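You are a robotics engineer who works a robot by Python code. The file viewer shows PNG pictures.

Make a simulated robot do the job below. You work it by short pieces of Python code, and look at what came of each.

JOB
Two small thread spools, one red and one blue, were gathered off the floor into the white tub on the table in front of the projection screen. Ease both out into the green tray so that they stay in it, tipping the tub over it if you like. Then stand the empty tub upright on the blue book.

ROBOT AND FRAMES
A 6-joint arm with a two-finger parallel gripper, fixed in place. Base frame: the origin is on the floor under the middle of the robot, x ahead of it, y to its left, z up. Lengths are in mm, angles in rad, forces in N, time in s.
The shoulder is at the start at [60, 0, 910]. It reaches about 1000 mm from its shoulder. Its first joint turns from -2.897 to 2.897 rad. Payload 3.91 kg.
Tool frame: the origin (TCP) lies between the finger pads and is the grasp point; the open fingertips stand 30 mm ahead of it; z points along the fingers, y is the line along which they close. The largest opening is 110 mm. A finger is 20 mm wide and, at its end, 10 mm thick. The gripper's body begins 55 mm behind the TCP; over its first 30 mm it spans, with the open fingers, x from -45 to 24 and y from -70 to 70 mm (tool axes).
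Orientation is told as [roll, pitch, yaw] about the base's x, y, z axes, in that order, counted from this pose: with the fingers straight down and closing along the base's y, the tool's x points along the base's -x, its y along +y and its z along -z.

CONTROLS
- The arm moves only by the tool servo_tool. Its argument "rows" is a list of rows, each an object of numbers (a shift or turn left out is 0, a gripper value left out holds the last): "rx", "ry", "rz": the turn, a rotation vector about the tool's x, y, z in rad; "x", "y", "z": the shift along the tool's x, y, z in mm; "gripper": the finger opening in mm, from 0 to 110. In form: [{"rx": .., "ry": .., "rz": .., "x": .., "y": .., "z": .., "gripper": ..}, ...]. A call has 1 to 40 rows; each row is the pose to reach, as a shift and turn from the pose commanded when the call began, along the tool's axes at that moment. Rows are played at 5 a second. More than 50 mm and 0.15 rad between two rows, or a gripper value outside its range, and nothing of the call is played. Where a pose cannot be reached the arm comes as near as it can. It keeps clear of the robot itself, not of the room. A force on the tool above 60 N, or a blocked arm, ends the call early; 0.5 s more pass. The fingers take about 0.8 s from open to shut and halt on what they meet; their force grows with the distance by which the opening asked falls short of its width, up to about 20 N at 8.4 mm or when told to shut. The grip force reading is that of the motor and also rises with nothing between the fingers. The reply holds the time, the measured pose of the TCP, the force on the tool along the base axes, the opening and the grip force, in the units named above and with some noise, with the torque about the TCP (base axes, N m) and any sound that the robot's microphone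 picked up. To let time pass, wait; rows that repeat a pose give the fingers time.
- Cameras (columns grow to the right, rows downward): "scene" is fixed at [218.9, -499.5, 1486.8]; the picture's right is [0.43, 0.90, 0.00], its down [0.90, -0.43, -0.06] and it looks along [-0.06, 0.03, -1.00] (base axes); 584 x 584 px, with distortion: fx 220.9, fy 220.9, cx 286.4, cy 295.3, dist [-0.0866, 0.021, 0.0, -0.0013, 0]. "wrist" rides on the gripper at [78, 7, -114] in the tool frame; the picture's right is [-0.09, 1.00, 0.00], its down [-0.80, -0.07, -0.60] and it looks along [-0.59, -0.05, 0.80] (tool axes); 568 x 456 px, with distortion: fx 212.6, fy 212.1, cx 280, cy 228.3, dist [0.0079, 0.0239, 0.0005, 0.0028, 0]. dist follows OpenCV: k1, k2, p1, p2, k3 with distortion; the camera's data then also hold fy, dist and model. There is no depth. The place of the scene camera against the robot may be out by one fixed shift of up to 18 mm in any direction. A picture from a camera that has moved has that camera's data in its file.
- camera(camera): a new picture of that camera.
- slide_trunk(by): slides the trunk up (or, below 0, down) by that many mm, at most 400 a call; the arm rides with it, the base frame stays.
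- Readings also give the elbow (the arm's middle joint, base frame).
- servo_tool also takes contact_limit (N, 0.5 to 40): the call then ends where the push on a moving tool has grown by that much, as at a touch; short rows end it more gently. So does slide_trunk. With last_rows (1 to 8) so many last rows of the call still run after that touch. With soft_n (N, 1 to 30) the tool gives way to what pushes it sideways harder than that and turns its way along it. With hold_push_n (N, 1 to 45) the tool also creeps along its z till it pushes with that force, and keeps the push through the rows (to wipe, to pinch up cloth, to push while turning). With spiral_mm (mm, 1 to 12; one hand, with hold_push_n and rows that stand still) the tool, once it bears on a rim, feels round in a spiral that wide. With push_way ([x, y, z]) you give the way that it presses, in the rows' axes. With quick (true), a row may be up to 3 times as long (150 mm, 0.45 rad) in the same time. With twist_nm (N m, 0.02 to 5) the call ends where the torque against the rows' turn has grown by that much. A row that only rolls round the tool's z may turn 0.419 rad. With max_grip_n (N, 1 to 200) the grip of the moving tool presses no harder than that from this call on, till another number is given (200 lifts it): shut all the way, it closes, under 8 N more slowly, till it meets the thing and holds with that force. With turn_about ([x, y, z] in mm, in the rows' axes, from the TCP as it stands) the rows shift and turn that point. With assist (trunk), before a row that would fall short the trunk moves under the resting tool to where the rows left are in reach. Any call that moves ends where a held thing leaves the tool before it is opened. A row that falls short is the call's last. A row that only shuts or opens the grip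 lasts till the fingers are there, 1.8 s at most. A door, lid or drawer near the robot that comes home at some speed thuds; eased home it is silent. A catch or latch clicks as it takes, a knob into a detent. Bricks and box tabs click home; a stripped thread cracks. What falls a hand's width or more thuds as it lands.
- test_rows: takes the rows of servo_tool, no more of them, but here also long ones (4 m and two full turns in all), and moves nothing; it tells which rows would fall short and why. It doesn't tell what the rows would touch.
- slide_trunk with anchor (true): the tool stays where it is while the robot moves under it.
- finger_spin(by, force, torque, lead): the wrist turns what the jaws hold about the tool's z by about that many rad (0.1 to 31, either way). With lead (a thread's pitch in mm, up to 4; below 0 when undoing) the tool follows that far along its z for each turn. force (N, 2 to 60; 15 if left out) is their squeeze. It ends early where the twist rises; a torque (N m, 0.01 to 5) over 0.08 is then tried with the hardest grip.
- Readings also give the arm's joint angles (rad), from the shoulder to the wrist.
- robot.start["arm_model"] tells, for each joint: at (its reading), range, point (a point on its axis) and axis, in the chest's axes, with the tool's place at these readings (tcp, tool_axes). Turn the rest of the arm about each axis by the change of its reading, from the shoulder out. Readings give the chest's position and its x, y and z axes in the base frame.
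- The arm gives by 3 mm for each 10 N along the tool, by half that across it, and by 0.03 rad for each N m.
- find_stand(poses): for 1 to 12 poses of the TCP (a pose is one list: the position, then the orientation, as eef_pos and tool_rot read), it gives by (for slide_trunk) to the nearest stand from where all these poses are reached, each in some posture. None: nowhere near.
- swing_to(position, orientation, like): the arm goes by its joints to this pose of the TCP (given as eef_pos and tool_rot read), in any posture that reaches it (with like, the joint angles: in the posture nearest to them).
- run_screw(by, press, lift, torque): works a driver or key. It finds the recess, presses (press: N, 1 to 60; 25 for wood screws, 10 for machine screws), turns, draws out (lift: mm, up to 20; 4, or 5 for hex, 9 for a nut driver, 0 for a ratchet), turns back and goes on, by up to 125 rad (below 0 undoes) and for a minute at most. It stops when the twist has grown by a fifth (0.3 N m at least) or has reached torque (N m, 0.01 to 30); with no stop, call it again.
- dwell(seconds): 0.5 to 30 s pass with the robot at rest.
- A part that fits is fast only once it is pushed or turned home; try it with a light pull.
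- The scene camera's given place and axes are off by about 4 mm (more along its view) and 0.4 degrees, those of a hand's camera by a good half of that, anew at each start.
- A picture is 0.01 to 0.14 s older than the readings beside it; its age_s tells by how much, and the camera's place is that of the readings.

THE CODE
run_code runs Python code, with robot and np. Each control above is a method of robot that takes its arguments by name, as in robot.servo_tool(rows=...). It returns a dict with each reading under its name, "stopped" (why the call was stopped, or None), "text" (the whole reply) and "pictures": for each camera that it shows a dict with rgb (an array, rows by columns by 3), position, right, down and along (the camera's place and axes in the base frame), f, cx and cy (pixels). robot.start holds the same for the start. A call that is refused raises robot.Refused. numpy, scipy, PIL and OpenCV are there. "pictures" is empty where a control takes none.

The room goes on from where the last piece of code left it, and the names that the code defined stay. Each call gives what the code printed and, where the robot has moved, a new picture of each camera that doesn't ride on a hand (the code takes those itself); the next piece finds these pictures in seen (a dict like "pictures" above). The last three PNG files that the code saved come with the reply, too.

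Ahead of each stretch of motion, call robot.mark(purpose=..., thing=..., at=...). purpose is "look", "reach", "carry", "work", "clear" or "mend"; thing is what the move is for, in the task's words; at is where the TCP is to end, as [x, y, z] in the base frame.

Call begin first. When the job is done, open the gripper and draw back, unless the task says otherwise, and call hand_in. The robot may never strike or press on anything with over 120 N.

Request:
begin()

```text
The code runs in /workdir/runs/start0.
t: 0.0
eef_pos: [-33.9, -358.1, 1090.4]
tool_rot: [0.002, -0.001, -0.001]
contact_force: [-0.3, 0.4, -0.4]
torque: [0.01, -0.01, 0.01]
finger_gap: 110.1
gripper_force: 0.1
joint angles: [1.649, 0.12, 0.0, 1.442, 0.0, 1.58, -1.648]
elbow: [62.6, -3.2, 1343.4]
trunk travel left (down, up): [-325.0, 215.0]
chest position: [-1.2, -0.3, 909.5]
chest axes: [[1.0, -0.0004, 0.0007], [0.0004, 1.0, 0.0009], [-0.0007, -0.0009, 1.0]]
at 0 s; pictures: scene
```

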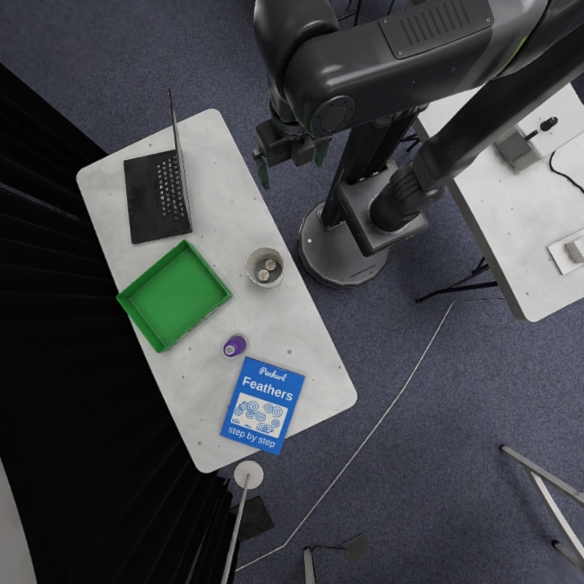

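```python
import cv2, json
from PIL import Image
print(robot.start.keys())
print(robot.start['arm_model'])
p=robot.start['pictures']['scene']
print({k:v for k,v in p.items() if k!='rgb'})
sc=[p['rgb']]
r=robot.camera(camera='wrist'); w0=r['pictures']['wrist']
print({k:v for k,v in w0.items() if k!='rgb'})
Image.fromarray(w0['rgb']).resize((1136,912),Image.BICUBIC).save('w0.png')
for i in range(7):
    sc.append(robot.camera(camera='scene')['pictures']['scene']['rgb'])
S0=np.mean(np.array(sc,float),0).astype(np.uint8)
def crop(img,x0,y0,x1,y1,s,name):
    Image.fromarray(img[y0:y1,x0:x1]).resize(((x1-x0)*s,(y1-y0)*s),Image.BICUBIC).save(name)
crop(S0,100,200,380,480,4,'s0.png')
crop(S0,230,232,302,304,12,'s0b.png')
```

```text
dict_keys(['stopped', 'text', 't', 'eef_pos', 'tool_rot', 'contact_force', 'torque', 'finger_gap', 'gripper_force', 'joint angles', 'elbow', 'trunk travel left (down, up)', 'chest position', 'chest axes', 'pictures', 'arm_model'])
{'at': [1.64846, 0.1213, 0.0, 1.44164, 0.0, 1.57865, -1.64811], 'range': [[-2.86234, 2.86234], [-1.46608, 2.05949], [0.0, 0.0], [0.03491, 2.6529], [-2.86234, 2.86234], [-2.00713, 2.00713], [-3.00197, 3.00197]], 'point': [[60.5, 0.6, -179.9], [60.6, 0.8, 0.1], [59.5, -14.7, 128.1], [60.7, -1.2, 433.0], [51.7, -116.5, 384.0], [-32.2, -355.5, 386.2], [-32.3, -355.6, 316.2]], 'axis': [[-0.0007, -0.0009, -1.0], [0.997, -0.0777, -0.0006], [0.0, 0.0, 0.0], [0.997, -0.0777, -0.0006], [-0.0777, -0.9969, 0.0087], [0.997, -0.0777, -0.0007], [-0.0007, -0.0008, -1.0]], 'slides': [False, False, False, False, False, False, False], 'tcp': [-32.4, -355.7, 181.2], 'tool_axes': [[-1.0, 0.0004, 0.0007], [0.0004, 1.0, -0.0008], [-0.0007, -0.0008, -1.0]]}
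{'position': array([ 218.9, -499.5, 1486.8]), 'right': array([0.4342, 0.9008, 0.    ]), 'down': array([ 0.8991, -0.4334, -0.0613]), 'along': array([-0.0552,  0.0266, -0.9981]), 'f': 220.9, 'cx': 286.4, 'cy': 295.3, 'fy': 220.9, 'dist': array([-0.0866,  0.021 ,  0.    , -0.0013,  0.    ]), 'model': 'radial', 'age_s': 0.072}
{'position': array([-112.2, -350.4, 1202.5]), 'right': array([0.0883, 0.9961, 0.0015]), 'down': array([ 0.8009, -0.0718,  0.5945]), 'along': array([ 0.5922, -0.0513, -0.8041]), 'f': 212.6, 'cx': 280.0, 'cy': 228.3, 'fy': 212.1, 'dist': array([0.0079, 0.0239, 0.0005, 0.0028, 0.    ]), 'model': 'radial', 'age_s': 0.096}
at 0 s; pictures: w0.png, s0.png, s0b.png
```

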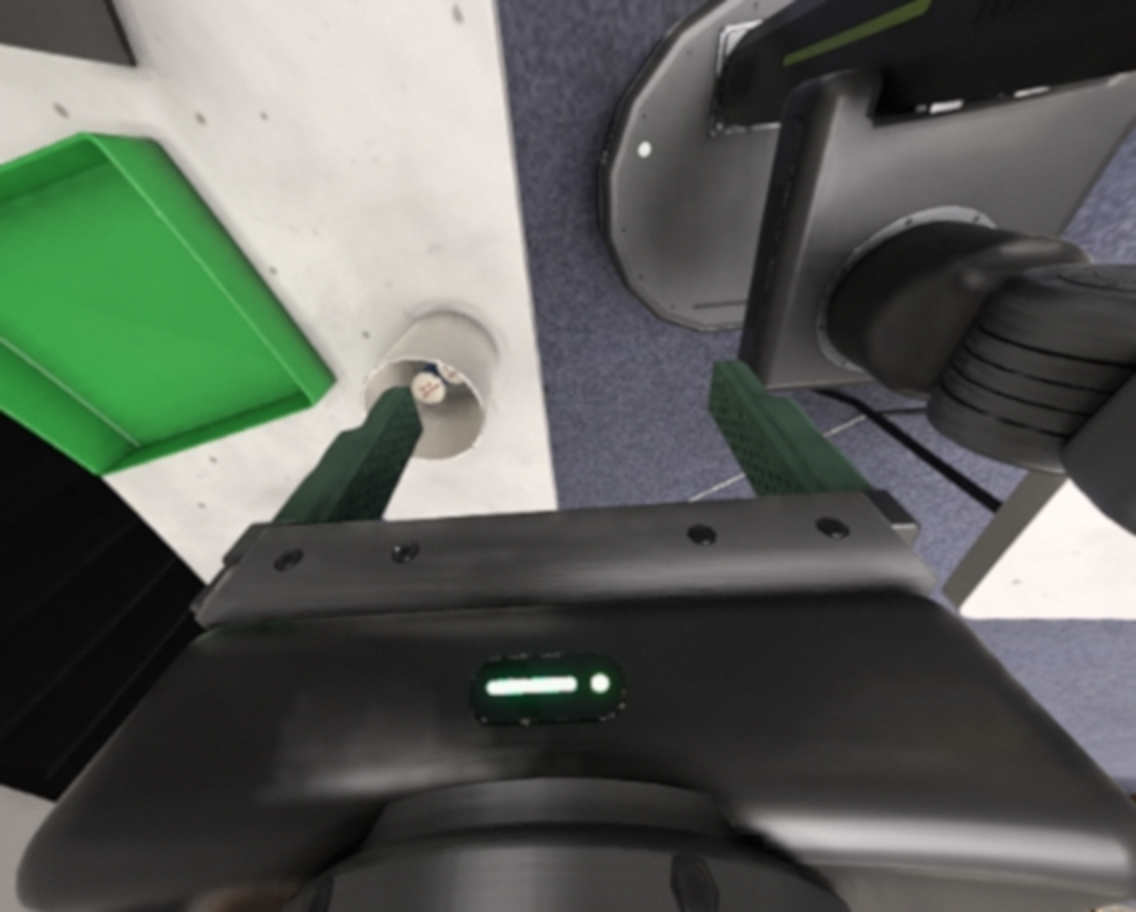

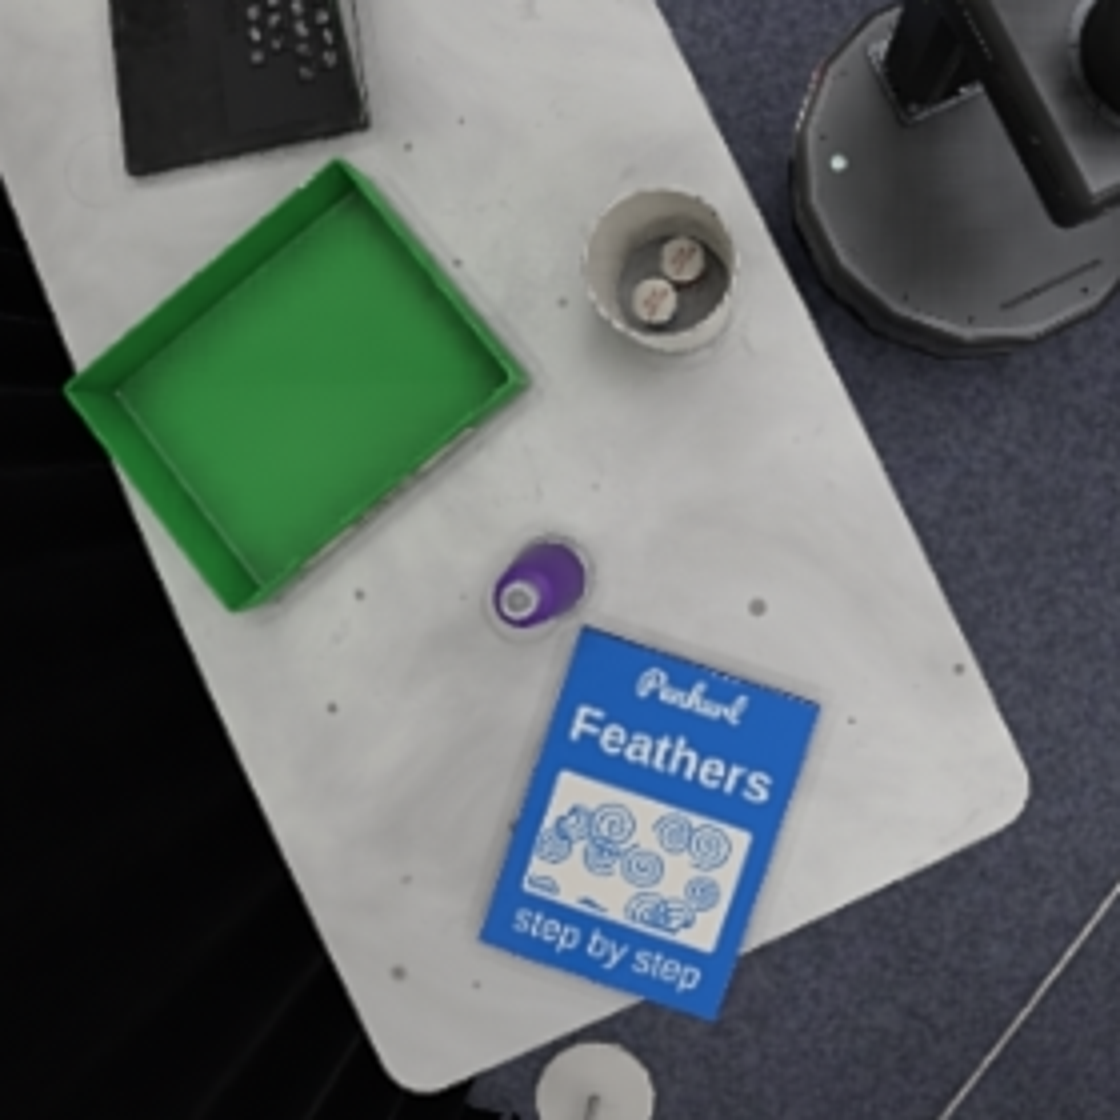

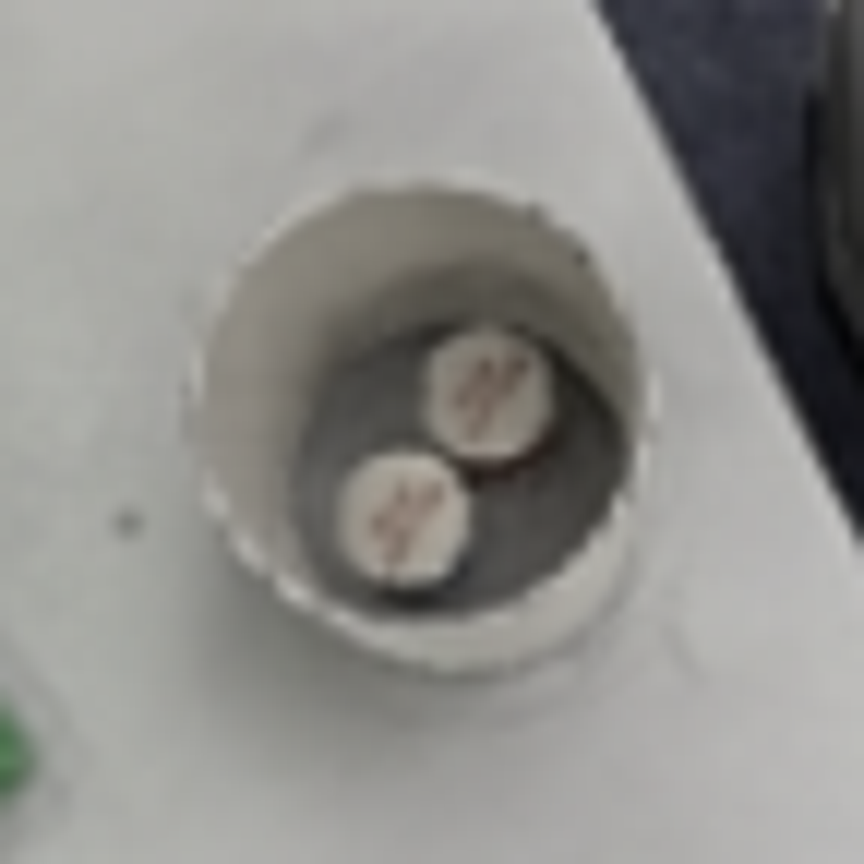

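```python
from scipy.spatial.transform import Rotation as Rot
from scipy.optimize import least_squares
np.set_printoptions(precision=2,suppress=True,linewidth=160)
def avg(cam,n=8):
    ps=[robot.camera(camera=cam)['pictures'][cam] for i in range(n)]
    q=dict(ps[-1]); q['rgb']=np.mean([np.array(x['rgb'],float) for x in ps],0).astype(np.uint8)
    for k in ['position','right','down','along']:
        q[k]=np.mean([np.array(x[k],float) for x in ps],0)
    return q
W0=avg('wrist',12); SC0=avg('scene',12)
def KK(c): return np.array([[c['f'],0,c['cx']],[0,c['fy'],c['cy']],[0,0,1.]])
def RR(c): return np.array([c['right'],c['down'],c['along']],float)
def ray(c,uv):
    u=cv2.undistortPointsIter(np.array([[uv]],float),KK(c),np.array(c['dist'],float),None,None,(3,100,1e-9))[0,0]
    d=RR(c).T@np.array([u[0],u[1],1.]); return np.array(c['position'],float),d/np.linalg.norm(d)
def onz(c,uv,z):
    o,d=ray(c,uv); return o+d*(z-o[2])/d[2]
def proj(c,P):
    P=np.atleast_2d(np.array(P,float)); X=(P-c['position'])@RR(c).T
    return cv2.projectPoints(X,np.zeros(3),np.zeros(3),KK(c),np.array(c['dist'],float))[0][:,0]
def tri(*obs):
    A=np.zeros((3,3));b=np.zeros(3);rs=[ray(c,uv) for c,uv in obs]
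    for o,d in rs:
        M=np.eye(3)-np.outer(d,d);A+=M;b+=M@o
    P=np.linalg.solve(A,b)
    return P,[round(float(np.linalg.norm(np.cross(P-o,d))),1) for o,d in rs]
def gcrop(img,x0,y0,x1,y1,s,name,step=10,pts=None,gam=1.0):
    im=cv2.resize(img[y0:y1,x0:x1],None,fx=s,fy=s,interpolation=cv2.INTER_CUBIC)
    if gam!=1: im=(255*(im/255.)**gam).astype(np.uint8)
    im=np.ascontiguousarray(im)
    if step:
      for x in range((x0//step+1)*step,x1,step):
        X=int((x-x0+.5)*s); cv2.line(im,(X,0),(X,8),(255,0,0),1); cv2.putText(im,str(x),(X-12,20),0,0.38,(255,0,0),1)
      for y in range((y0//step+1)*step,y1,step):
        Y=int((y-y0+.5)*s); cv2.line(im,(0,Y),(8,Y),(255,0,0),1); cv2.putText(im,str(y),(10,Y+4),0,0.38,(255,0,0),1)
    if pts is not None:
        for u,v in pts:
            cv2.circle(im,(int((u-x0+.5)*s),int((v-y0+.5)*s)),1,(255,0,255),-1)
    Image.fromarray(im).save(name)
gcrop(W0['rgb'],0,0,290,270,4,'a.png',20)
gcrop(W0['rgb'],165,140,265,240,10,'b.png',10)
gcrop(SC0['rgb'],110,205,300,375,6,'c.png',10)
```

```text
at 0 s; pictures: a.png, b.png, c.png
```

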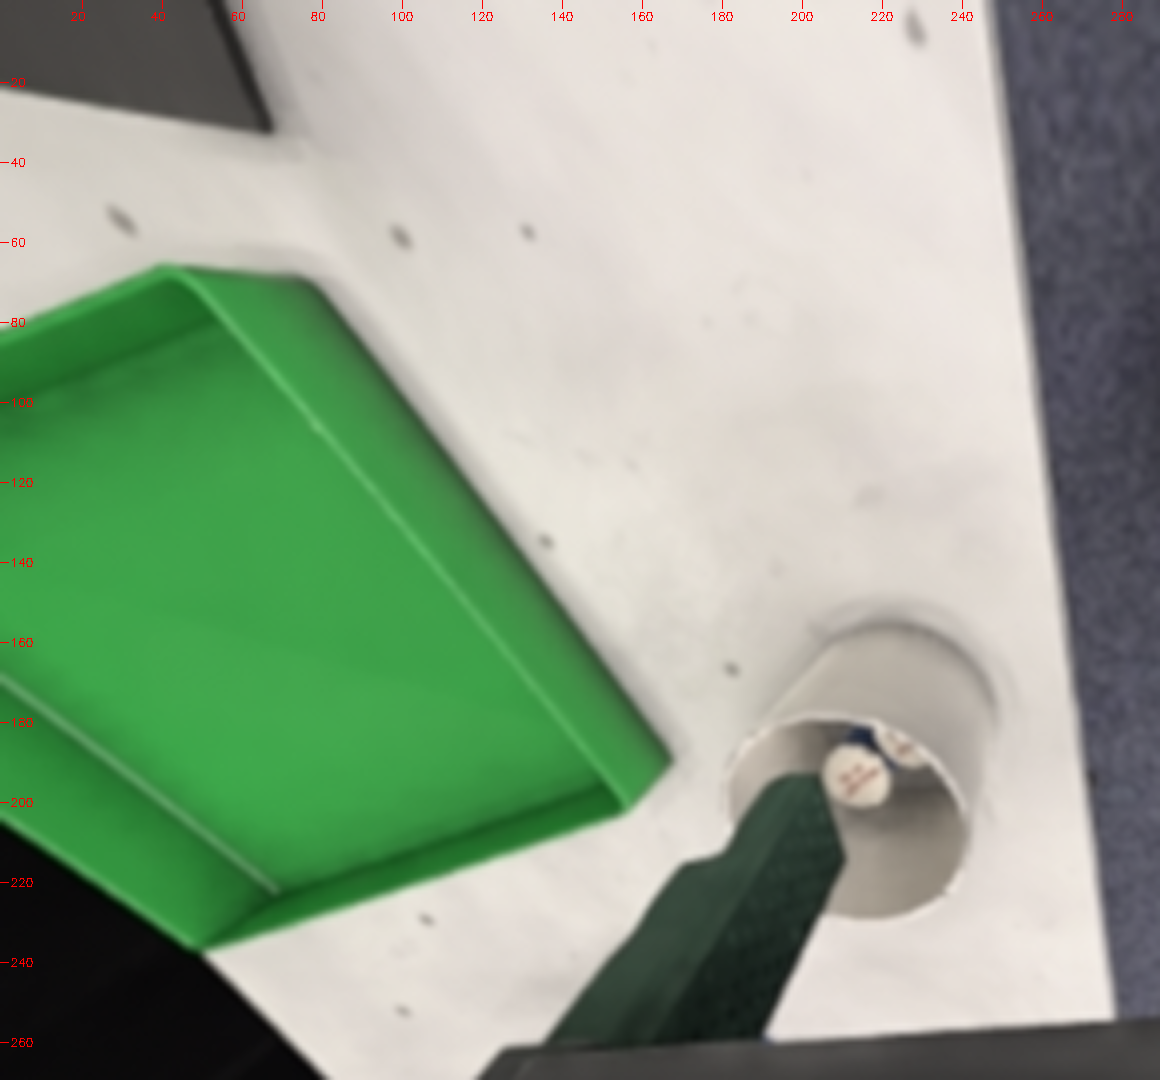

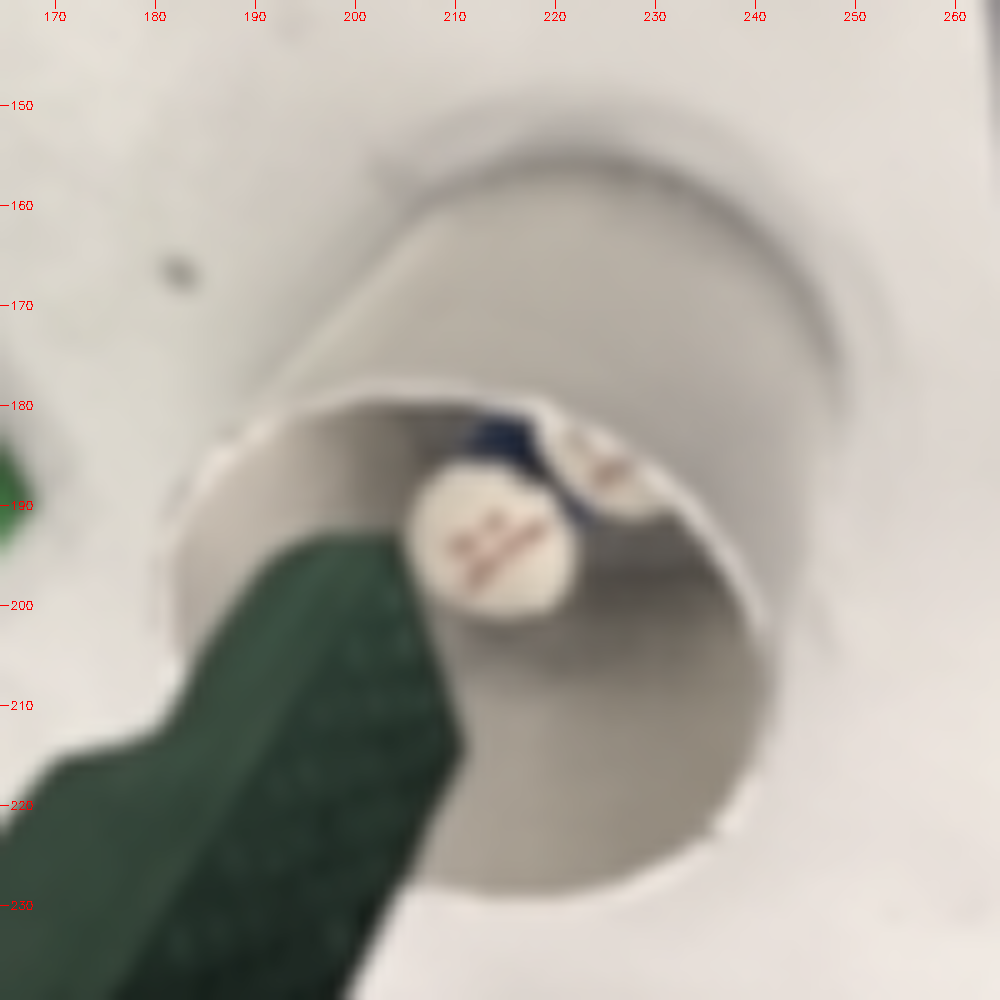

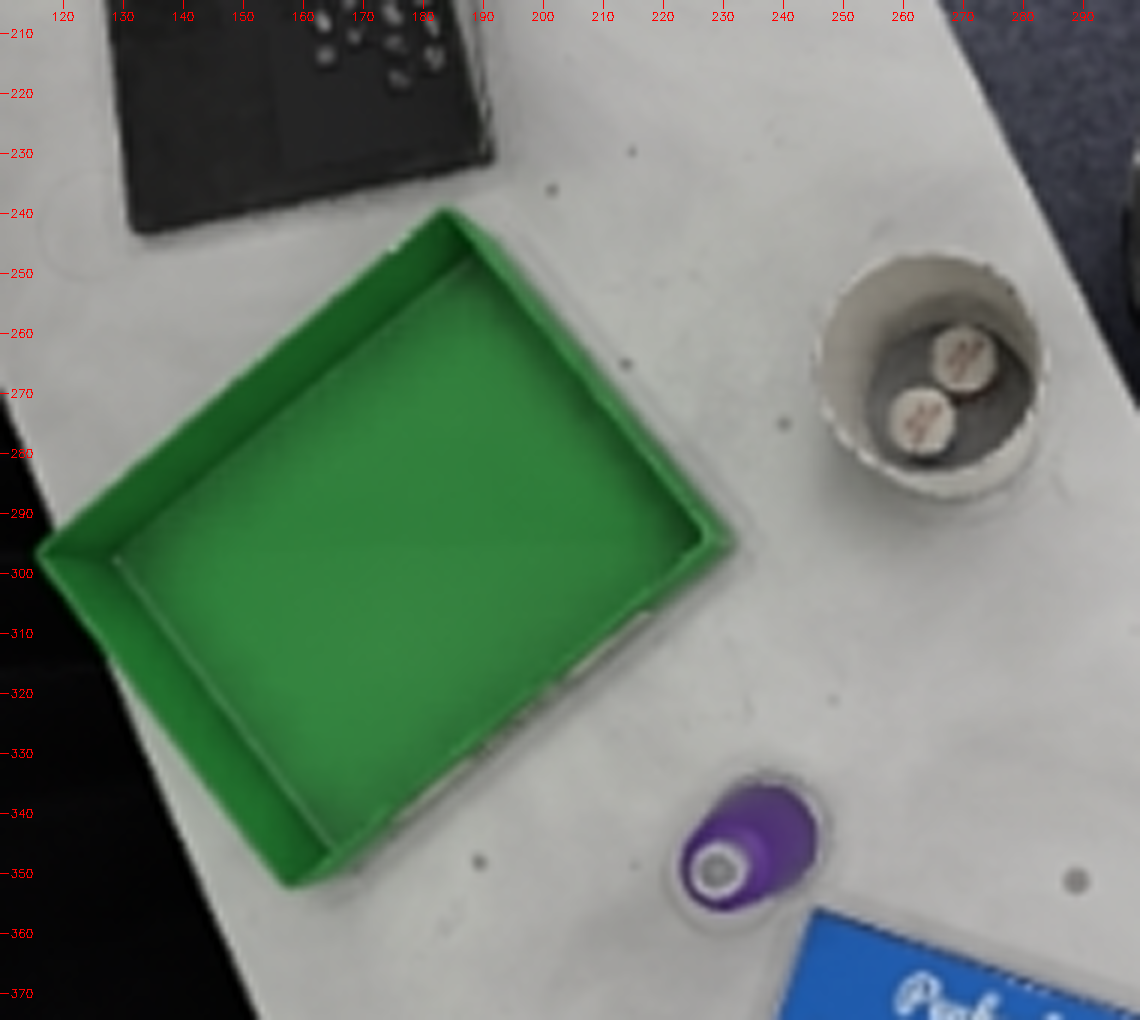

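```python
def spot(img,uv,r=4):
    g=img.astype(float).mean(2); u,v=int(round(uv[0])),int(round(uv[1]))
    P=g[v-r:v+r+1,u-r:u+r+1]
    bg=np.median(np.r_[P[0],P[-1],P[:,0],P[:,-1]])
    w=np.clip(bg-P,0,None); w=np.clip(w-0.3*w.max(),0,None)
    yy,xx=np.mgrid[v-r:v+r+1,u-r:u+r+1]
    return np.array([(w*xx).sum()/w.sum(),(w*yy).sum()/w.sum()])
pairs={'s1':((201.5,236),(100,59)),'s2':((215,229.7),(131.5,57.5)),'s3':((214,265),(136,135)),'s4':((240,275),(182.4,166.8)),'s5':((189.5,348),(106,229)),'s6':((182.5,376.5),(100.5,252))}
OB={}
for k,(a,b) in pairs.items():
    a=spot(SC0['rgb'],a,3); b=spot(W0['rgb'],b,5); OB[k]=(a,b)
    print(k,a,b,*tri((SC0,a),(W0,b)))
more={'trayA_top':((183.8,239),(40.5,65.5)),'trayB_top':((228,294),(156.5,202.5)),'trayB_bot':((232.3,295),(167.8,190)),'trayC_top':((157.5,352.5),(49.5,237.5)),'spool':((263.2,274.7),(213.7,193.5)),'spool2':((270.2,264.4),(225,184.8)),'lap':((191.8,231.3),(67.5,32.5))}
for k,(a,b) in more.items():
    OB[k]=(np.array(a),np.array(b))
    print(k,*tri((SC0,a),(W0,b)))
```

```text
s1 [201.51 236.29] [99.73 58.91] [-148.6  -661.97  717.8 ] [0.3, 0.3]
s2 [214.91 229.78] [131.52  57.55] [-148.36 -607.83  717.9 ] [0.8, 0.8]
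s3 [212.41 266.53] [131.67 139.04] [ -24.5  -667.31  733.59] [0.4, 0.4]
s4 [240.29 275.2 ] [182.54 166.92] [  44.27 -592.1   722.07] [2.2, 2.2]
s5 [189.43 348.29] [106.21 229.54] [ 197.67 -859.69  728.3 ] [1.4, 1.4]
s6 [182.57 376.59] [100.32 252.41] [ 275.76 -922.34  730.36] [1.6, 1.6]
trayA_top [-137.13 -706.56  783.94] [1.4, 1.4]
trayB_top [  96.71 -645.34  787.98] [1.6, 1.6]
trayB_bot [  95.82 -645.82  727.55] [1.8, 1.8]
trayC_top [ 167.34 -931.47  791.97] [0.9, 0.9]
spool [  88.87 -516.71  781.2 ] [2.8, 2.8]
spool2 [  68.79 -483.51  787.27] [1.1, 1.1]
lap [-178.34 -685.12  725.01] [0.2, 0.2]
at 0 s; pictures: none, as the robot has not moved
```

```python
def adj(c,dp,dr):
    q=dict(c); Rm=Rot.from_rotvec(dr).as_matrix()
    q['position']=np.array(c['position'])+dp
    for k in ['right','down','along']: q[k]=Rm@np.array(c[k])
    return q
OB['s3']=(np.array([213.9,265.2]),np.array([136.0,134.9]))
tabs=['s1','s2','s3','s4','s5','s6']; tops=['trayA_top','trayB_top','trayC_top']
def res(x):
    s=adj(SC0,x[0:3],x[3:6]); w=adj(W0,x[6:9],x[9:12]); r=[]
    for k in tabs+tops:
        z=x[12] if k in tabs else x[13]
        P=onz(w,OB[k][1],z); r+=list((proj(s,P)[0]-OB[k][0])/(0.25 if k in tabs else 0.7))
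    r+=list(x[0:3]/9)+list(x[3:6]/0.005)+list(x[6:9]/2)+list(x[9:12]/0.004)
    return np.array(r)
sol=least_squares(res,np.r_[np.zeros(12),725,788]); x=sol.x
print(x[:3],x[3:6]*57.3,x[6:9],x[9:12]*57.3,x[12:]); print(sol.fun)
print('sd',np.sqrt(np.diag(np.linalg.inv(sol.jac.T@sol.jac))))
SCa=adj(SC0,x[0:3],x[3:6]); Wa=adj(W0,x[6:9],x[9:12]); ZT=x[12]
for k in OB: print(k,*tri((SCa,OB[k][0]),(Wa,OB[k][1])))
# tub rim
rimW=[(181,198),(183,190),(187.5,184.5),(194,180.5),(202,178.5),(210,178.5),(218,180),(226,184),(233,189.5),(238,196),(241,202),(242.3,208),(241,215),(237,222),(231,226.7),(224,229.3),(216,230),(208,228.8)]
rimS=[(245.6,265),(247,259),(250.5,253),(255,249),(260,246.8),(265,246.4),(270,247.3),(275,249.8),(279.5,254),(282.5,259.5),(283.6,265),(283.2,270),(281.5,274.5),(278,279),(273,282.5),(267,284),(261,283.8),(254,281),(249.5,277),(246.8,272)]
baseW=[(207,159.5),(213,156.8),(220,155.7),(228,156.6),(235,159.7),(241,164),(245.5,169.5),(247.8,176)]
def fit(x):
    r=[]
    for c,pts in ((Wa,rimW),(SCa,rimS)):
        for uv in pts:
            P=onz(c,uv,x[2]); r.append(np.hypot(*(P[:2]-x[:2]))-x[3])
    return r
s=least_squares(fit,[70,-500,830,55]); print('rim',s.x,np.std(s.fun)); print(s.fun); RIM=s.x
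B=np.array([onz(Wa,uv,ZT) for uv in baseW]); print('base r',np.hypot(*(B[:,:2]-RIM[:2]).T))
B=np.array([onz(SCa,uv,ZT) for uv in [(262,286.5),(268,287.5),(274,286.3),(279,283),(282,278)]]); print('base r scene',np.hypot(*(B[:,:2]-RIM[:2]).T))
```

```text
[-2.49  7.39  6.4 ] [0.08 0.03 0.05] [ 0.12 -0.36 -0.32] [ 0.01  0.03 -0.05] [733.37 795.76]
[ 0.26 -0.42  0.09  0.56 -0.19  0.14  0.23 -0.25 -0.07 -0.21  0.14  0.3  -1.03 -0.37 -0.18 -0.04  0.17 -0.03 -0.28  0.82  0.71  0.28  0.12  0.16  0.06 -0.18
 -0.16  0.04  0.12 -0.23]
sd [ 7.06  4.53  6.37  0.    0.    0.    1.98  1.96  1.98  0.    0.    0.   10.92  9.57]
s1 [-147.64 -652.24  732.59] [0.0, 0.0]
s2 [-147.04 -598.73  734.16] [0.1, 0.1]
s3 [ -31.69 -654.16  733.56] [0.1, 0.1]
s4 [  41.22 -584.96  732.98] [0.1, 0.1]
s5 [ 194.12 -852.98  733.14] [0.1, 0.1]
s6 [ 272.46 -916.62  733.62] [0.1, 0.1]
trayA_top [-136.93 -696.73  795.66] [1.1, 1.1]
trayB_top [  93.06 -638.3   795.66] [0.2, 0.2]
trayB_bot [  92.25 -638.64  736.43] [0.2, 0.2]
trayC_top [ 164.12 -925.14  795.66] [0.2, 0.2]
spool [  85.13 -510.82  790.54] [0.0, 0.0]
spool2 [  65.25 -477.94  797.39] [1.8, 1.8]
lap [-176.71 -674.91  739.68] [0.3, 0.3]
rim [  75.63 -493.26  862.98   55.08] 0.4931785262753755
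[-0.41 -0.12 -0.37 -0.47 -0.53 -0.39  0.28 -0.06 -0.01 -0.14  0.4   0.86  0.11  0.03 -0.08 -0.08 -0.17 -0.36  0.29 -0.28  0.13  0.91  1.32  0.66  0.02 -0.75
 -1.05 -0.96 -0.45  0.17  0.51  0.51  0.62 -0.16 -0.24 -0.11  0.27  0.09]
base r [55.92 53.45 51.74 50.86 50.07 50.65 51.45 51.34]
base r scene [52.95 51.86 51.7  51.94 51.16]
at 0 s; pictures: none, as the robot has not moved
```

```python
for nm,uv,z in [('bookTL',(245.7,356.3),ZT+15),('bookTR',(305,376),ZT+15),('bookBR',(279,455),ZT+15),('bookBL',(219.8,434.5),ZT+15),('botbase',(237,343.3),ZT),('trayD',(115.5,296.5),795.7),('lapFL',(131.5,243.5),ZT+10),('lapBL',(124,160),ZT+10),('lapBR',(177,150),ZT+10),('t1',(357,400),ZT),('t2',(202,474),ZT),('t3',(216,108),ZT),('t4',(76,175),ZT)]:
    print(nm,onz(SCa,uv,z))
bb=onz(SCa,(237,343.3),ZT)
for z in range(780,940,20): print(z,onz(SCa,(229,349.5),z), onz(SCa,(170,90),z+60),onz(SCa,(187,205),z+60))
gcrop(SC0['rgb'],60,70,260,260,5,'a.png',10,gam=0.6)
gcrop(SC0['rgb'],200,320,330,470,7,'b.png',10)
gcrop(SC0['rgb'],220,0,500,300,4,'c.png',20,gam=0.6)
```

```text
bookTL [ 300.23 -682.78  748.37]
bookTR [ 445.39 -532.27  748.37]
bookBR [ 650.03 -726.92  748.37]
bookBL [ 501.87 -877.54  748.37]
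botbase [ 249.09 -694.66  733.37]
trayD [ -64.  -983.7  795.7]
lapFL [-235.7  -892.48  743.37]
lapBL [-555.23 -802.23  743.37]
lapBR [-494.62 -603.36  743.37]
t1 [ 604.92 -408.03  733.37]
t2 [  608.29 -1004.53   733.37]
t3 [-602.37 -400.2   733.37]
t4 [ -599.85 -1001.8    733.37]
780 [ 254.   -714.22  780.  ] [-626.68 -526.46  840.  ] [-210.5  -631.31  840.  ]
800 [ 252.95 -707.99  800.  ] [-600.86 -525.41  860.  ] [-197.43 -627.05  860.  ]
820 [ 251.89 -701.76  820.  ] [-575.05 -524.35  880.  ] [-184.36 -622.79  880.  ]
840 [ 250.84 -695.53  840.  ] [-549.24 -523.3   900.  ] [-171.29 -618.52  900.  ]
860 [ 249.78 -689.3   860.  ] [-523.42 -522.25  920.  ] [-158.22 -614.26  920.  ]
880 [ 248.73 -683.07  880.  ] [-497.61 -521.2   940.  ] [-145.15 -610.    940.  ]
900 [ 247.68 -676.85  900.  ] [-471.79 -520.15  960.  ] [-132.07 -605.74  960.  ]
920 [ 246.62 -670.62  920.  ] [-445.98 -519.1   980.  ] [-119.   -601.48  980.  ]
at 0 s; pictures: a.png, b.png, c.png
```

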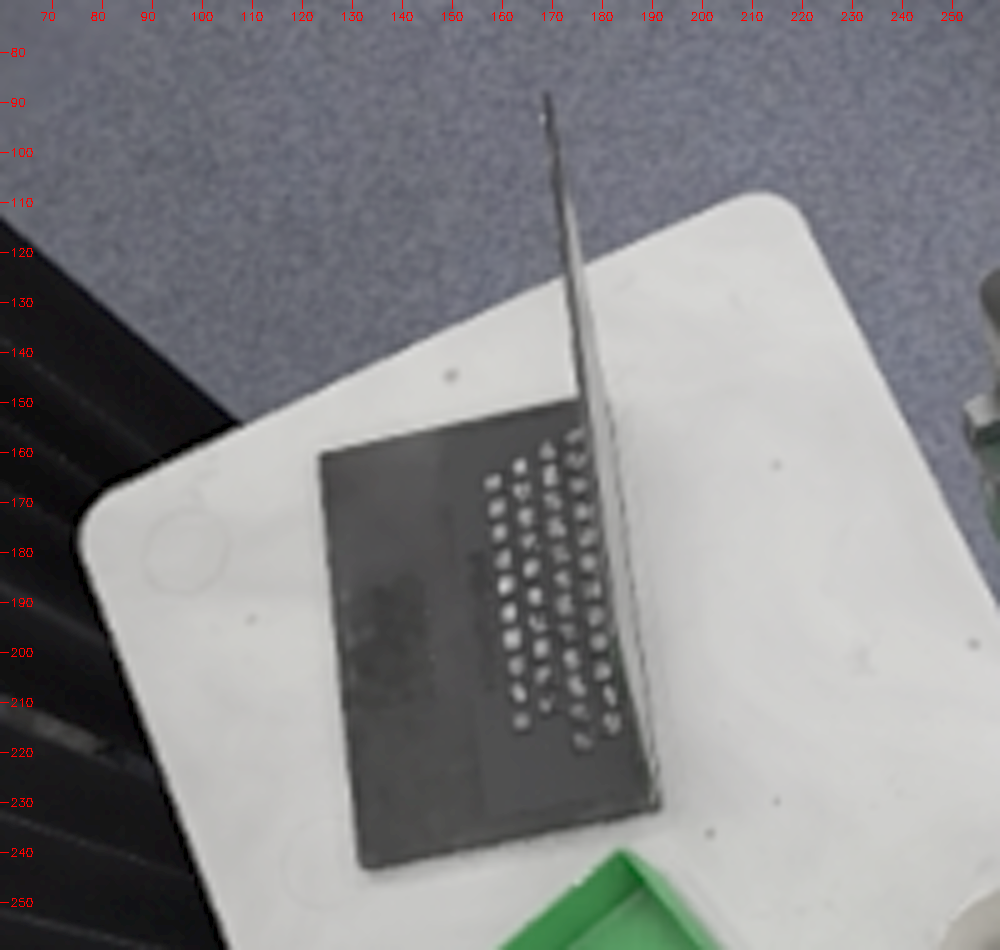

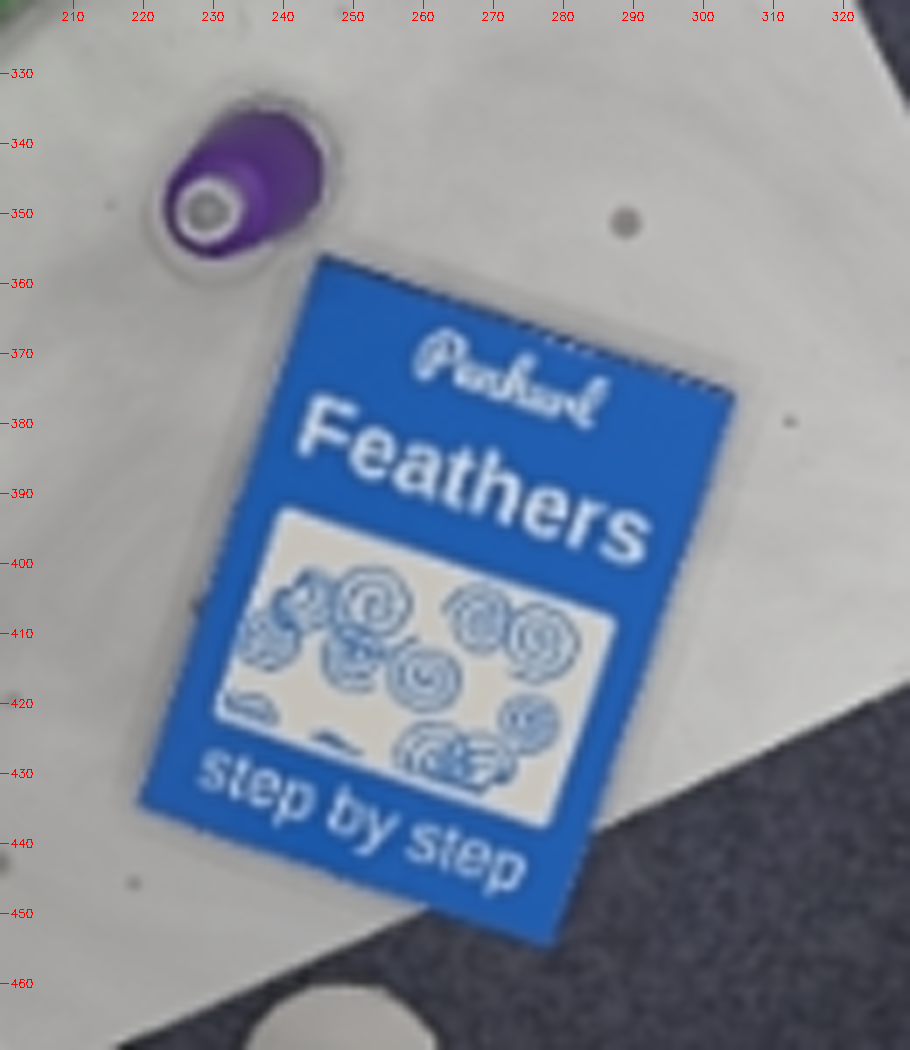

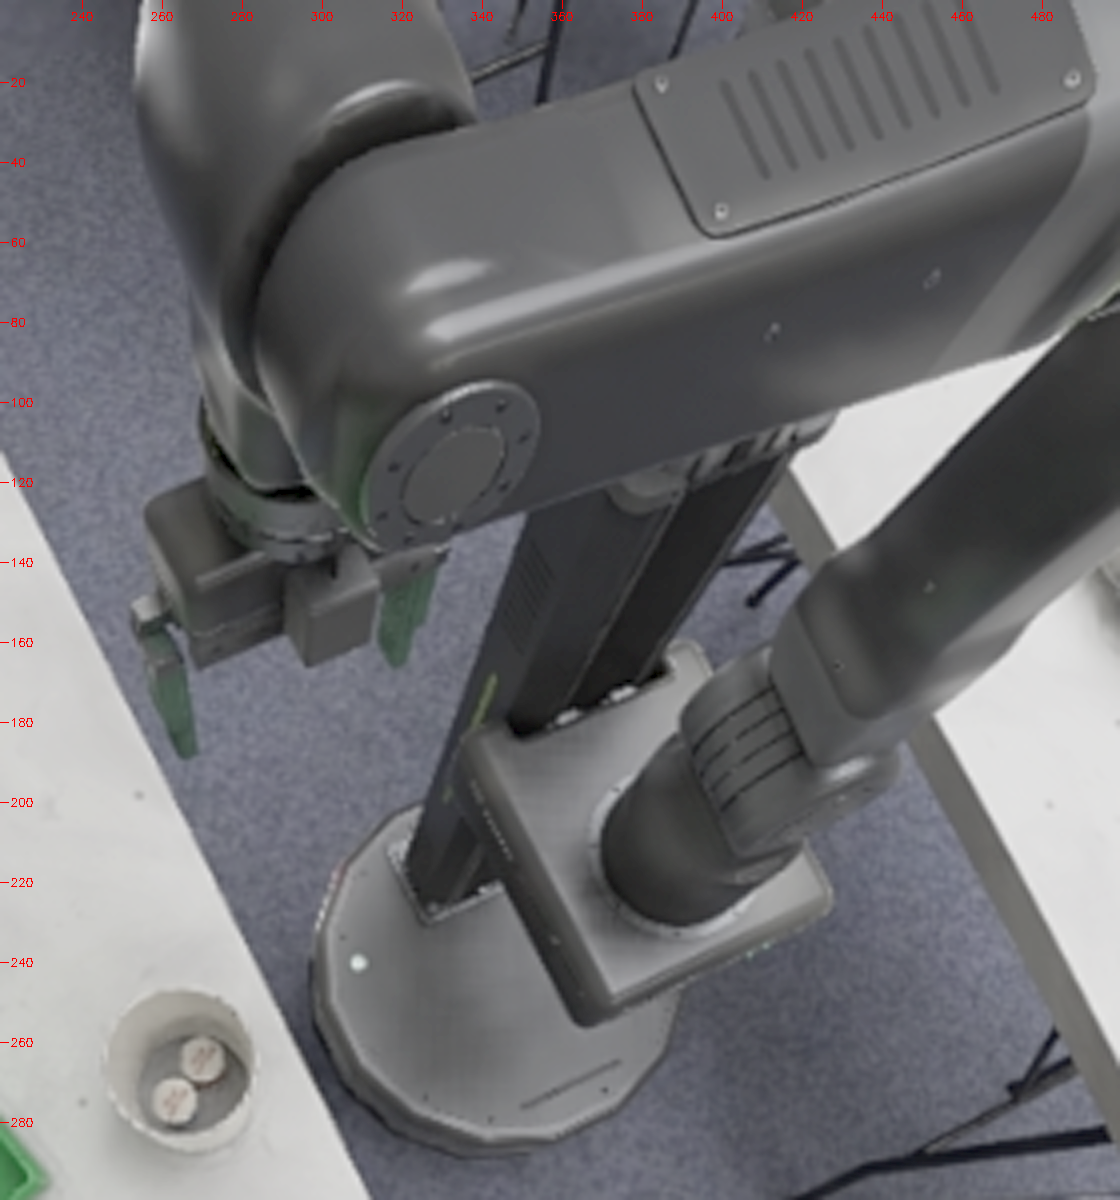

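```python
AM=robot.start['arm_model']; Q0=np.array(AM['at']); PT=np.array(AM['point']); AX=np.array(AM['axis']); RG=np.array(AM['range'])
CH=np.array(robot.start['chest position'],float)
R0=np.array([[-1,0,0],[0,1,0],[0,0,-1.]])
def rpy2R(a): return Rot.from_euler('xyz',a).as_matrix()@R0
def R2rpy(R): return Rot.from_matrix(R@R0.T).as_euler('xyz')
def fk(q,ch=None):
    ch=CH if ch is None else ch
    R=np.eye(3);t=np.zeros(3);Ts=[]
    for i in range(7):
        if i!=2:
            Ri=Rot.from_rotvec(AX[i]/np.linalg.norm(AX[i])*(q[i]-Q0[i])).as_matrix()
            t=t+R@(PT[i]-Ri@PT[i]); R=R@Ri
        Ts.append((R,t+ch))
    return R@np.array(AM['tcp'])+t+ch, R@np.array(AM['tool_axes']).T, Ts
IDX=[0,1,3,4,5,6]
def ik(p,R,q0,ch=None):
    def f(x):
        q=np.zeros(7);q[IDX]=x;pp,Rr,_=fk(q,ch)
        return np.r_[pp-p,200*Rot.from_matrix(Rr@R.T).as_rotvec()]
    s=least_squares(f,np.clip(q0[IDX],RG[IDX,0]+1e-4,RG[IDX,1]-1e-4),bounds=(RG[IDX,0],RG[IDX,1]))
    q=np.zeros(7);q[IDX]=s.x;return q,np.linalg.norm(s.fun)
Wp=PT[5]+CH
for s in range(0,160,20): print(s,proj(SCa,Wp+AX[5]*s))
print('fingertips',proj(SCa,[np.array([-33.9,-358.1,1060.4])+[0,dy,0] for dy in(-60,60)]))
print('curtain',[onz(SCa,uv,0) for uv in [(2,64),(60,115),(108,152),(225,480)]])
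for z in (1150,1165,1180,1200):
    print(z,[onz(SCa,uv,z)-[-33.9,-358.1,1090.4] for uv in [(296,166),(312,160),(297,150),(312,143),(291,146)]])
for h in (40,60,80,100,120): print(h,proj(SCa,Wp+[0,0,h]))
```

```text
0 [[299.44  40.06]]
20 [[306.52  55.15]]
40 [[313.76  70.31]]
60 [[321.19  85.69]]
80 [[328.8  101.39]]
100 [[336.61 117.49]]
120 [[344.59 134.06]]
140 [[352.72 151.14]]
fingertips [[265.94 184.3 ]
 [317.48 161.75]]
curtain [array([-2438.9 , -1652.19,     0.  ]), array([-1911.35, -1432.04,     0.  ]), array([-1443.9 , -1199.99,     0.  ]), array([ 1089.04, -1372.75,     0.  ])]
1150 [array([ 43.63, -16.26,  59.6 ]), array([45.07, 12.93, 59.6 ]), array([17.64, -1.61, 59.6 ]), array([16.48, 27.4 , 59.6 ]), array([ 6.5 , -7.44, 59.6 ])]
1165 [array([ 52.66, -21.41,  74.6 ]), array([54.04,  6.51, 74.6 ]), array([27.81, -7.39, 74.6 ]), array([26.7 , 20.35, 74.6 ]), array([ 17.15, -12.97,  74.6 ])]
1180 [array([ 61.69, -26.55,  89.6 ]), array([63.01,  0.09, 89.6 ]), array([ 37.98, -13.18,  89.6 ]), array([36.92, 13.29, 89.6 ]), array([ 27.81, -18.5 ,  89.6 ])]
1200 [array([ 73.74, -33.42, 109.6 ]), array([ 74.97,  -8.48, 109.6 ]), array([ 51.54, -20.9 , 109.6 ]), array([ 50.54,   3.89, 109.6 ]), array([ 42.02, -25.88, 109.6 ])]
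40 [[302.3  -20.64]]
60 [[304.71 -71.56]]
80 [[ 308.96 -159.65]]
100 [[ 318.28 -349.14]]
120 [[ 344.88 -878.89]]
at 0 s; pictures: none, as the robot has not moved
```

```python
from scipy.interpolate import PchipInterpolator
from scipy.spatial.transform import Slerp
D=np.pi/180
def Rz(a): return Rot.from_euler('z',a*D).as_matrix()
def Ry(a): return Rot.from_euler('y',a*D).as_matrix()
ALPHA=57; RT=55.5; RB=52.5; HT=130.
G_R=Ry(-ALPHA)@R0; G_p=np.array([-4.9,51.2,-1.7])
def tool_from_tub(C,psi,th):
    T=Rz(psi)@Ry(th); return np.array(C)+T@G_p, T@G_R
def C_from_lip(L,psi,th): return np.array(L,float)-RT*(Rz(psi)@Ry(th))[:,0]
TR=np.array([[-137,-697],[93,-638],[164,-925],[-64,-984.]]); ZR=796.
def tray_d(P):
    d=[]
    for i in range(4):
        a,b=TR[i],TR[(i+1)%4]; e=b-a; t=np.clip((P[:,:2]-a)@e/(e@e),0,1)
        h=np.maximum(np.linalg.norm(P[:,:2]-a-t[:,None]*e,axis=1)-4,0); d.append(np.hypot(h,np.maximum(P[:,2]-ZR,0)))
    return np.min(d,0)
def bot_d(P): return np.hypot(np.maximum(np.hypot(P[:,0]-249,P[:,1]+695)-30,0),np.maximum(P[:,2]-855,0))
LP=np.array([np.array([-177,-675,740])*(1-u)*(1-v)+np.array([-495,-603,740])*u*(1-v)+np.array([-155,-598,960])*(1-u)*v+np.array([-480,-520,960])*u*v for u in np.linspace(0,1,20) for v in np.linspace(0,1,20)])
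from scipy.spatial import cKDTree
LT=cKDTree(LP)
def box(x,y,z,n=5): return np.array([[a,b,c] for a in np.linspace(*x,n) for b in np.linspace(*y,2*n) for c in np.linspace(*z,n)])
HAND=np.r_[box((-26,26),(-70,70),(-125,-55)),box((-47,-24),(-20,20),(-105,-55)),box((30,100),(-25,40),(-140,-95)),box((-10,10),(-25,25),(-55,30))]
ang=np.linspace(0,2*np.pi,48,endpoint=False)
def tubpts(): return np.array([[(RT+(RB-RT)*h)*np.cos(a),(RT+(RB-RT)*h)*np.sin(a),-HT*h] for a in ang for h in np.linspace(0,1,14)])
def armpts(q,ch=None):
    p,R,Ts=fk(q,ch); Rf,tf=Ts[4]
    pts=[Rf@(PT[5]+AX[5]*s)+tf for s in(-20,20,60,80)]
    pts+=[Rf@((PT[5]+AX[5]*70)*(1-u)+(PT[4]+AX[5]*30)*u)+tf for u in(.25,.5,.75,1)]
    pts+=[p-R[:,2]*s for s in(140,170,230)]
    return np.array(pts)
def check(poses,q,tubs=None,every=1,ch=None):
    for i,(p,R) in enumerate(poses):
        qn,e=ik(p,R,q,ch); dq=np.abs(qn-q).max(); q=qn
        if i%every and i!=len(poses)-1: continue
        H=p+HAND@R.T; A=armpts(q,ch)
        s=f'{i:2d} {np.round(p)} q{q[IDX]} e{e:.0f} dq{dq:.2f} | hand tray{tray_d(H).min():.0f} bot{bot_d(H).min():.0f} lap{LT.query(H)[0].min():.0f} | arm tray{tray_d(A).min()-48:.0f} bot{bot_d(A).min()-48:.0f} lap{LT.query(A)[0].min()-48:.0f}'
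        if tubs is not None:
            T=R@G_R.T; U=(p-T@G_p)+tubpts()@T.T
            s+=f' | tub tray{tray_d(U).min():.0f} bot{bot_d(U).min():.0f} low{U[:,2].min()-ZT:.0f} th{np.arccos(np.clip(T[2,2],-1,1))/D:.0f}'
        print(s)
    return q
def spline(keys,ts,n):
    f=PchipInterpolator(ts,np.array(keys,float)); return f(np.linspace(ts[0],ts[-1],n+1)[1:])
C0=RIM[:3].copy()
pg,Rg=tool_from_tub(C0,0,0)
qg,e=ik(pg,Rg,Q0); print(pg,qg,e)
PS=58; LIP=np.array([24,-795,ZT+40])
keys=[[*C0,0,0],[75,-500,915,2,0],[58,-590,962,17,14],[38,-705,945,38,48],[*C_from_lip(LIP+[0,10,52],52,80),52,80],[*C_from_lip(LIP+[0,0,6],PS,98),PS,98],[*C_from_lip(LIP,PS,110),PS,110],[*C_from_lip(LIP,PS,122),PS,122],[*C_from_lip(LIP+[0,0,15],PS,135),PS,135]]
K=spline(keys,[0,4,8,13,18,23,28,33,38],38)
qp=check([tool_from_tub(k[:3],k[3],k[4]) for k in K],qg,True,2)
for psb in (10,0,-15,-30):
    check([tool_from_tub([470,-700,ZT+15+HT],psb,0)],qg,True)
```

```text
[  70.73 -442.06  861.28] [ 1.84  0.71  0.    1.5   0.96  1.43 -2.24] 2.9829660218139787e-13
 0 [  71. -443.  875.] q[ 1.84  0.68  1.49  0.95  1.45 -2.21] e0 dq0.03 | hand tray163 bot242 lap142 | arm tray221 bot323 lap110 | tub tray88 bot181 low13 th0
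 2 [  69. -446.  901.] q[ 1.84  0.65  1.46  0.94  1.5  -2.16] e0 dq0.03 | hand tray175 bot242 lap134 | arm tray233 bot328 lap117 | tub tray85 bot179 low39 th0
 4 [  64. -461.  928.] q[ 1.82  0.64  1.37  0.9   1.57 -2.1 ] e0 dq0.07 | hand tray183 bot239 lap117 | arm tray239 bot329 lap108 | tub tray72 bot172 low65 th1
 6 [  47. -515.  956.] q[ 1.77  0.71  1.1   0.75  1.71 -2.03] e0 dq0.15 | hand tray167 bot222 lap49 | arm tray238 bot320 lap91 | tub tray39 bot154 low87 th9
 8 [  31. -567.  961.] q[ 1.72  0.81  0.85  0.58  1.8  -2.05] e0 dq0.11 | hand tray146 bot207 lap47 | arm tray237 bot309 lap106 | tub tray28 bot148 low88 th19
10 [  16. -619.  956.] q[ 1.65  0.91  0.66  0.34  1.8  -2.13] e0 dq0.12 | hand tray129 bot198 lap78 | arm tray241 bot295 lap134 | tub tray23 bot147 low84 th33
12 [   3. -667.  948.] q[ 1.6   0.97  0.56  0.12  1.71 -2.25] e0 dq0.10 | hand tray120 bot201 lap102 | arm tray242 bot280 lap158 | tub tray54 bot149 low86 th48
14 [ -11. -716.  927.] q[ 1.56  1.03  0.53 -0.06  1.52 -2.34] e0 dq0.11 | hand tray102 bot207 lap118 | arm tray225 bot256 lap168 | tub tray52 bot166 low82 th62
16 [ -22. -756.  897.] q[ 1.54  1.07  0.6  -0.22  1.25 -2.37] e0 dq0.14 | hand tray93 bot195 lap130 | arm tray193 bot204 lap168 | tub tray26 bot191 low75 th75
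18 [ -24. -764.  874.] q[ 1.52  1.04  0.79 -0.36  0.97 -2.31] e0 dq0.14 | hand tray79 bot179 lap127 | arm tray160 bot159 lap160 | tub tray18 bot196 low70 th84
20 [ -20. -764.  852.] q[ 1.51  1.02  0.96 -0.54  0.73 -2.18] e0 dq0.11 | hand tray68 bot157 lap126 | arm tray127 bot125 lap156 | tub tray17 bot189 low59 th92
22 [ -16. -762.  839.] q[ 1.51  1.01  1.09 -0.79  0.57 -1.94] e0 dq0.14 | hand tray60 bot137 lap126 | arm tray103 bot110 lap158 | tub tray21 bot182 low46 th98
24 [ -13. -758.  835.] q[ 1.51  1.01  1.19 -1.09  0.49 -1.65] e0 dq0.16 | hand tray48 bot125 lap127 | arm tray83 bot118 lap161 | tub tray27 bot176 low42 th103
26 [ -11. -754.  832.] q[ 1.53  1.    1.27 -1.41  0.46 -1.35] e0 dq0.16 | hand tray39 bot116 lap127 | arm tray77 bot135 lap164 | tub tray35 bot170 low41 th108
28 [  -8. -750.  829.] q[ 1.55  1.    1.32 -1.7   0.47 -1.06] e0 dq0.14 | hand tray30 bot108 lap127 | arm tray65 bot130 lap168 | tub tray44 bot164 low39 th112
30 [  -6. -746.  827.] q[ 1.56  1.01  1.36 -1.94  0.52 -0.84] e0 dq0.11 | hand tray21 bot102 lap128 | arm tray52 bot122 lap173 | tub tray50 bot158 low39 th117
32 [  -3. -742.  825.] q[ 1.57  1.02  1.39 -2.11  0.6  -0.68] e0 dq0.08 | hand tray14 bot99 lap129 | arm tray41 bot111 lap178 | tub tray48 bot153 low40 th122
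34 [  -1. -738.  827.] q[ 1.57  1.04  1.41 -2.24  0.69 -0.56] e0 dq0.06 | hand tray9 bot96 lap131 | arm tray31 bot104 lap183 | tub tray46 bot147 low44 th127
36 [   1. -734.  830.] q[ 1.57  1.05  1.43 -2.33  0.79 -0.48] e0 dq0.05 | hand tray6 bot95 lap134 | arm tray24 bot101 lap189 | tub tray46 bot141 low51 th132
37 [   3. -733.  832.] q[ 1.57  1.06  1.44 -2.37  0.84 -0.45] e0 dq0.05 | hand tray4 bot94 lap135 | arm tray21 bot100 lap191 | tub tray46 bot139 low55 th135
 0 [ 456. -650.  877.] q[ 1.2   1.15  0.54  1.01  1.35 -1.56] e0 dq0.96 | hand tray187 bot17 lap443 | arm tray192 bot69 lap384 | tub tray294 bot136 low15 th0
 0 [ 465. -649.  877.] q[ 1.18  1.08  0.68  1.02  1.14 -1.51] e0 dq0.82 | hand tray196 bot24 lap455 | arm tray201 bot71 lap384 | tub tray293 bot136 low15 th0
 0 [ 479. -649.  877.] q[ 1.12  1.    0.83  1.03  0.84 -1.4 ] e0 dq0.84 | hand tray218 bot59 lap468 | arm tray223 bot90 lap401 | tub tray293 bot136 low15 th0
 0 [ 491. -653.  877.] q[ 1.05  0.96  0.93  0.96  0.54 -1.19] e0 dq1.04 | hand tray249 bot104 lap492 | arm tray253 bot120 lap435 | tub tray293 bot136 low15 th0
at 0 s; pictures: none, as the robot has not moved
```

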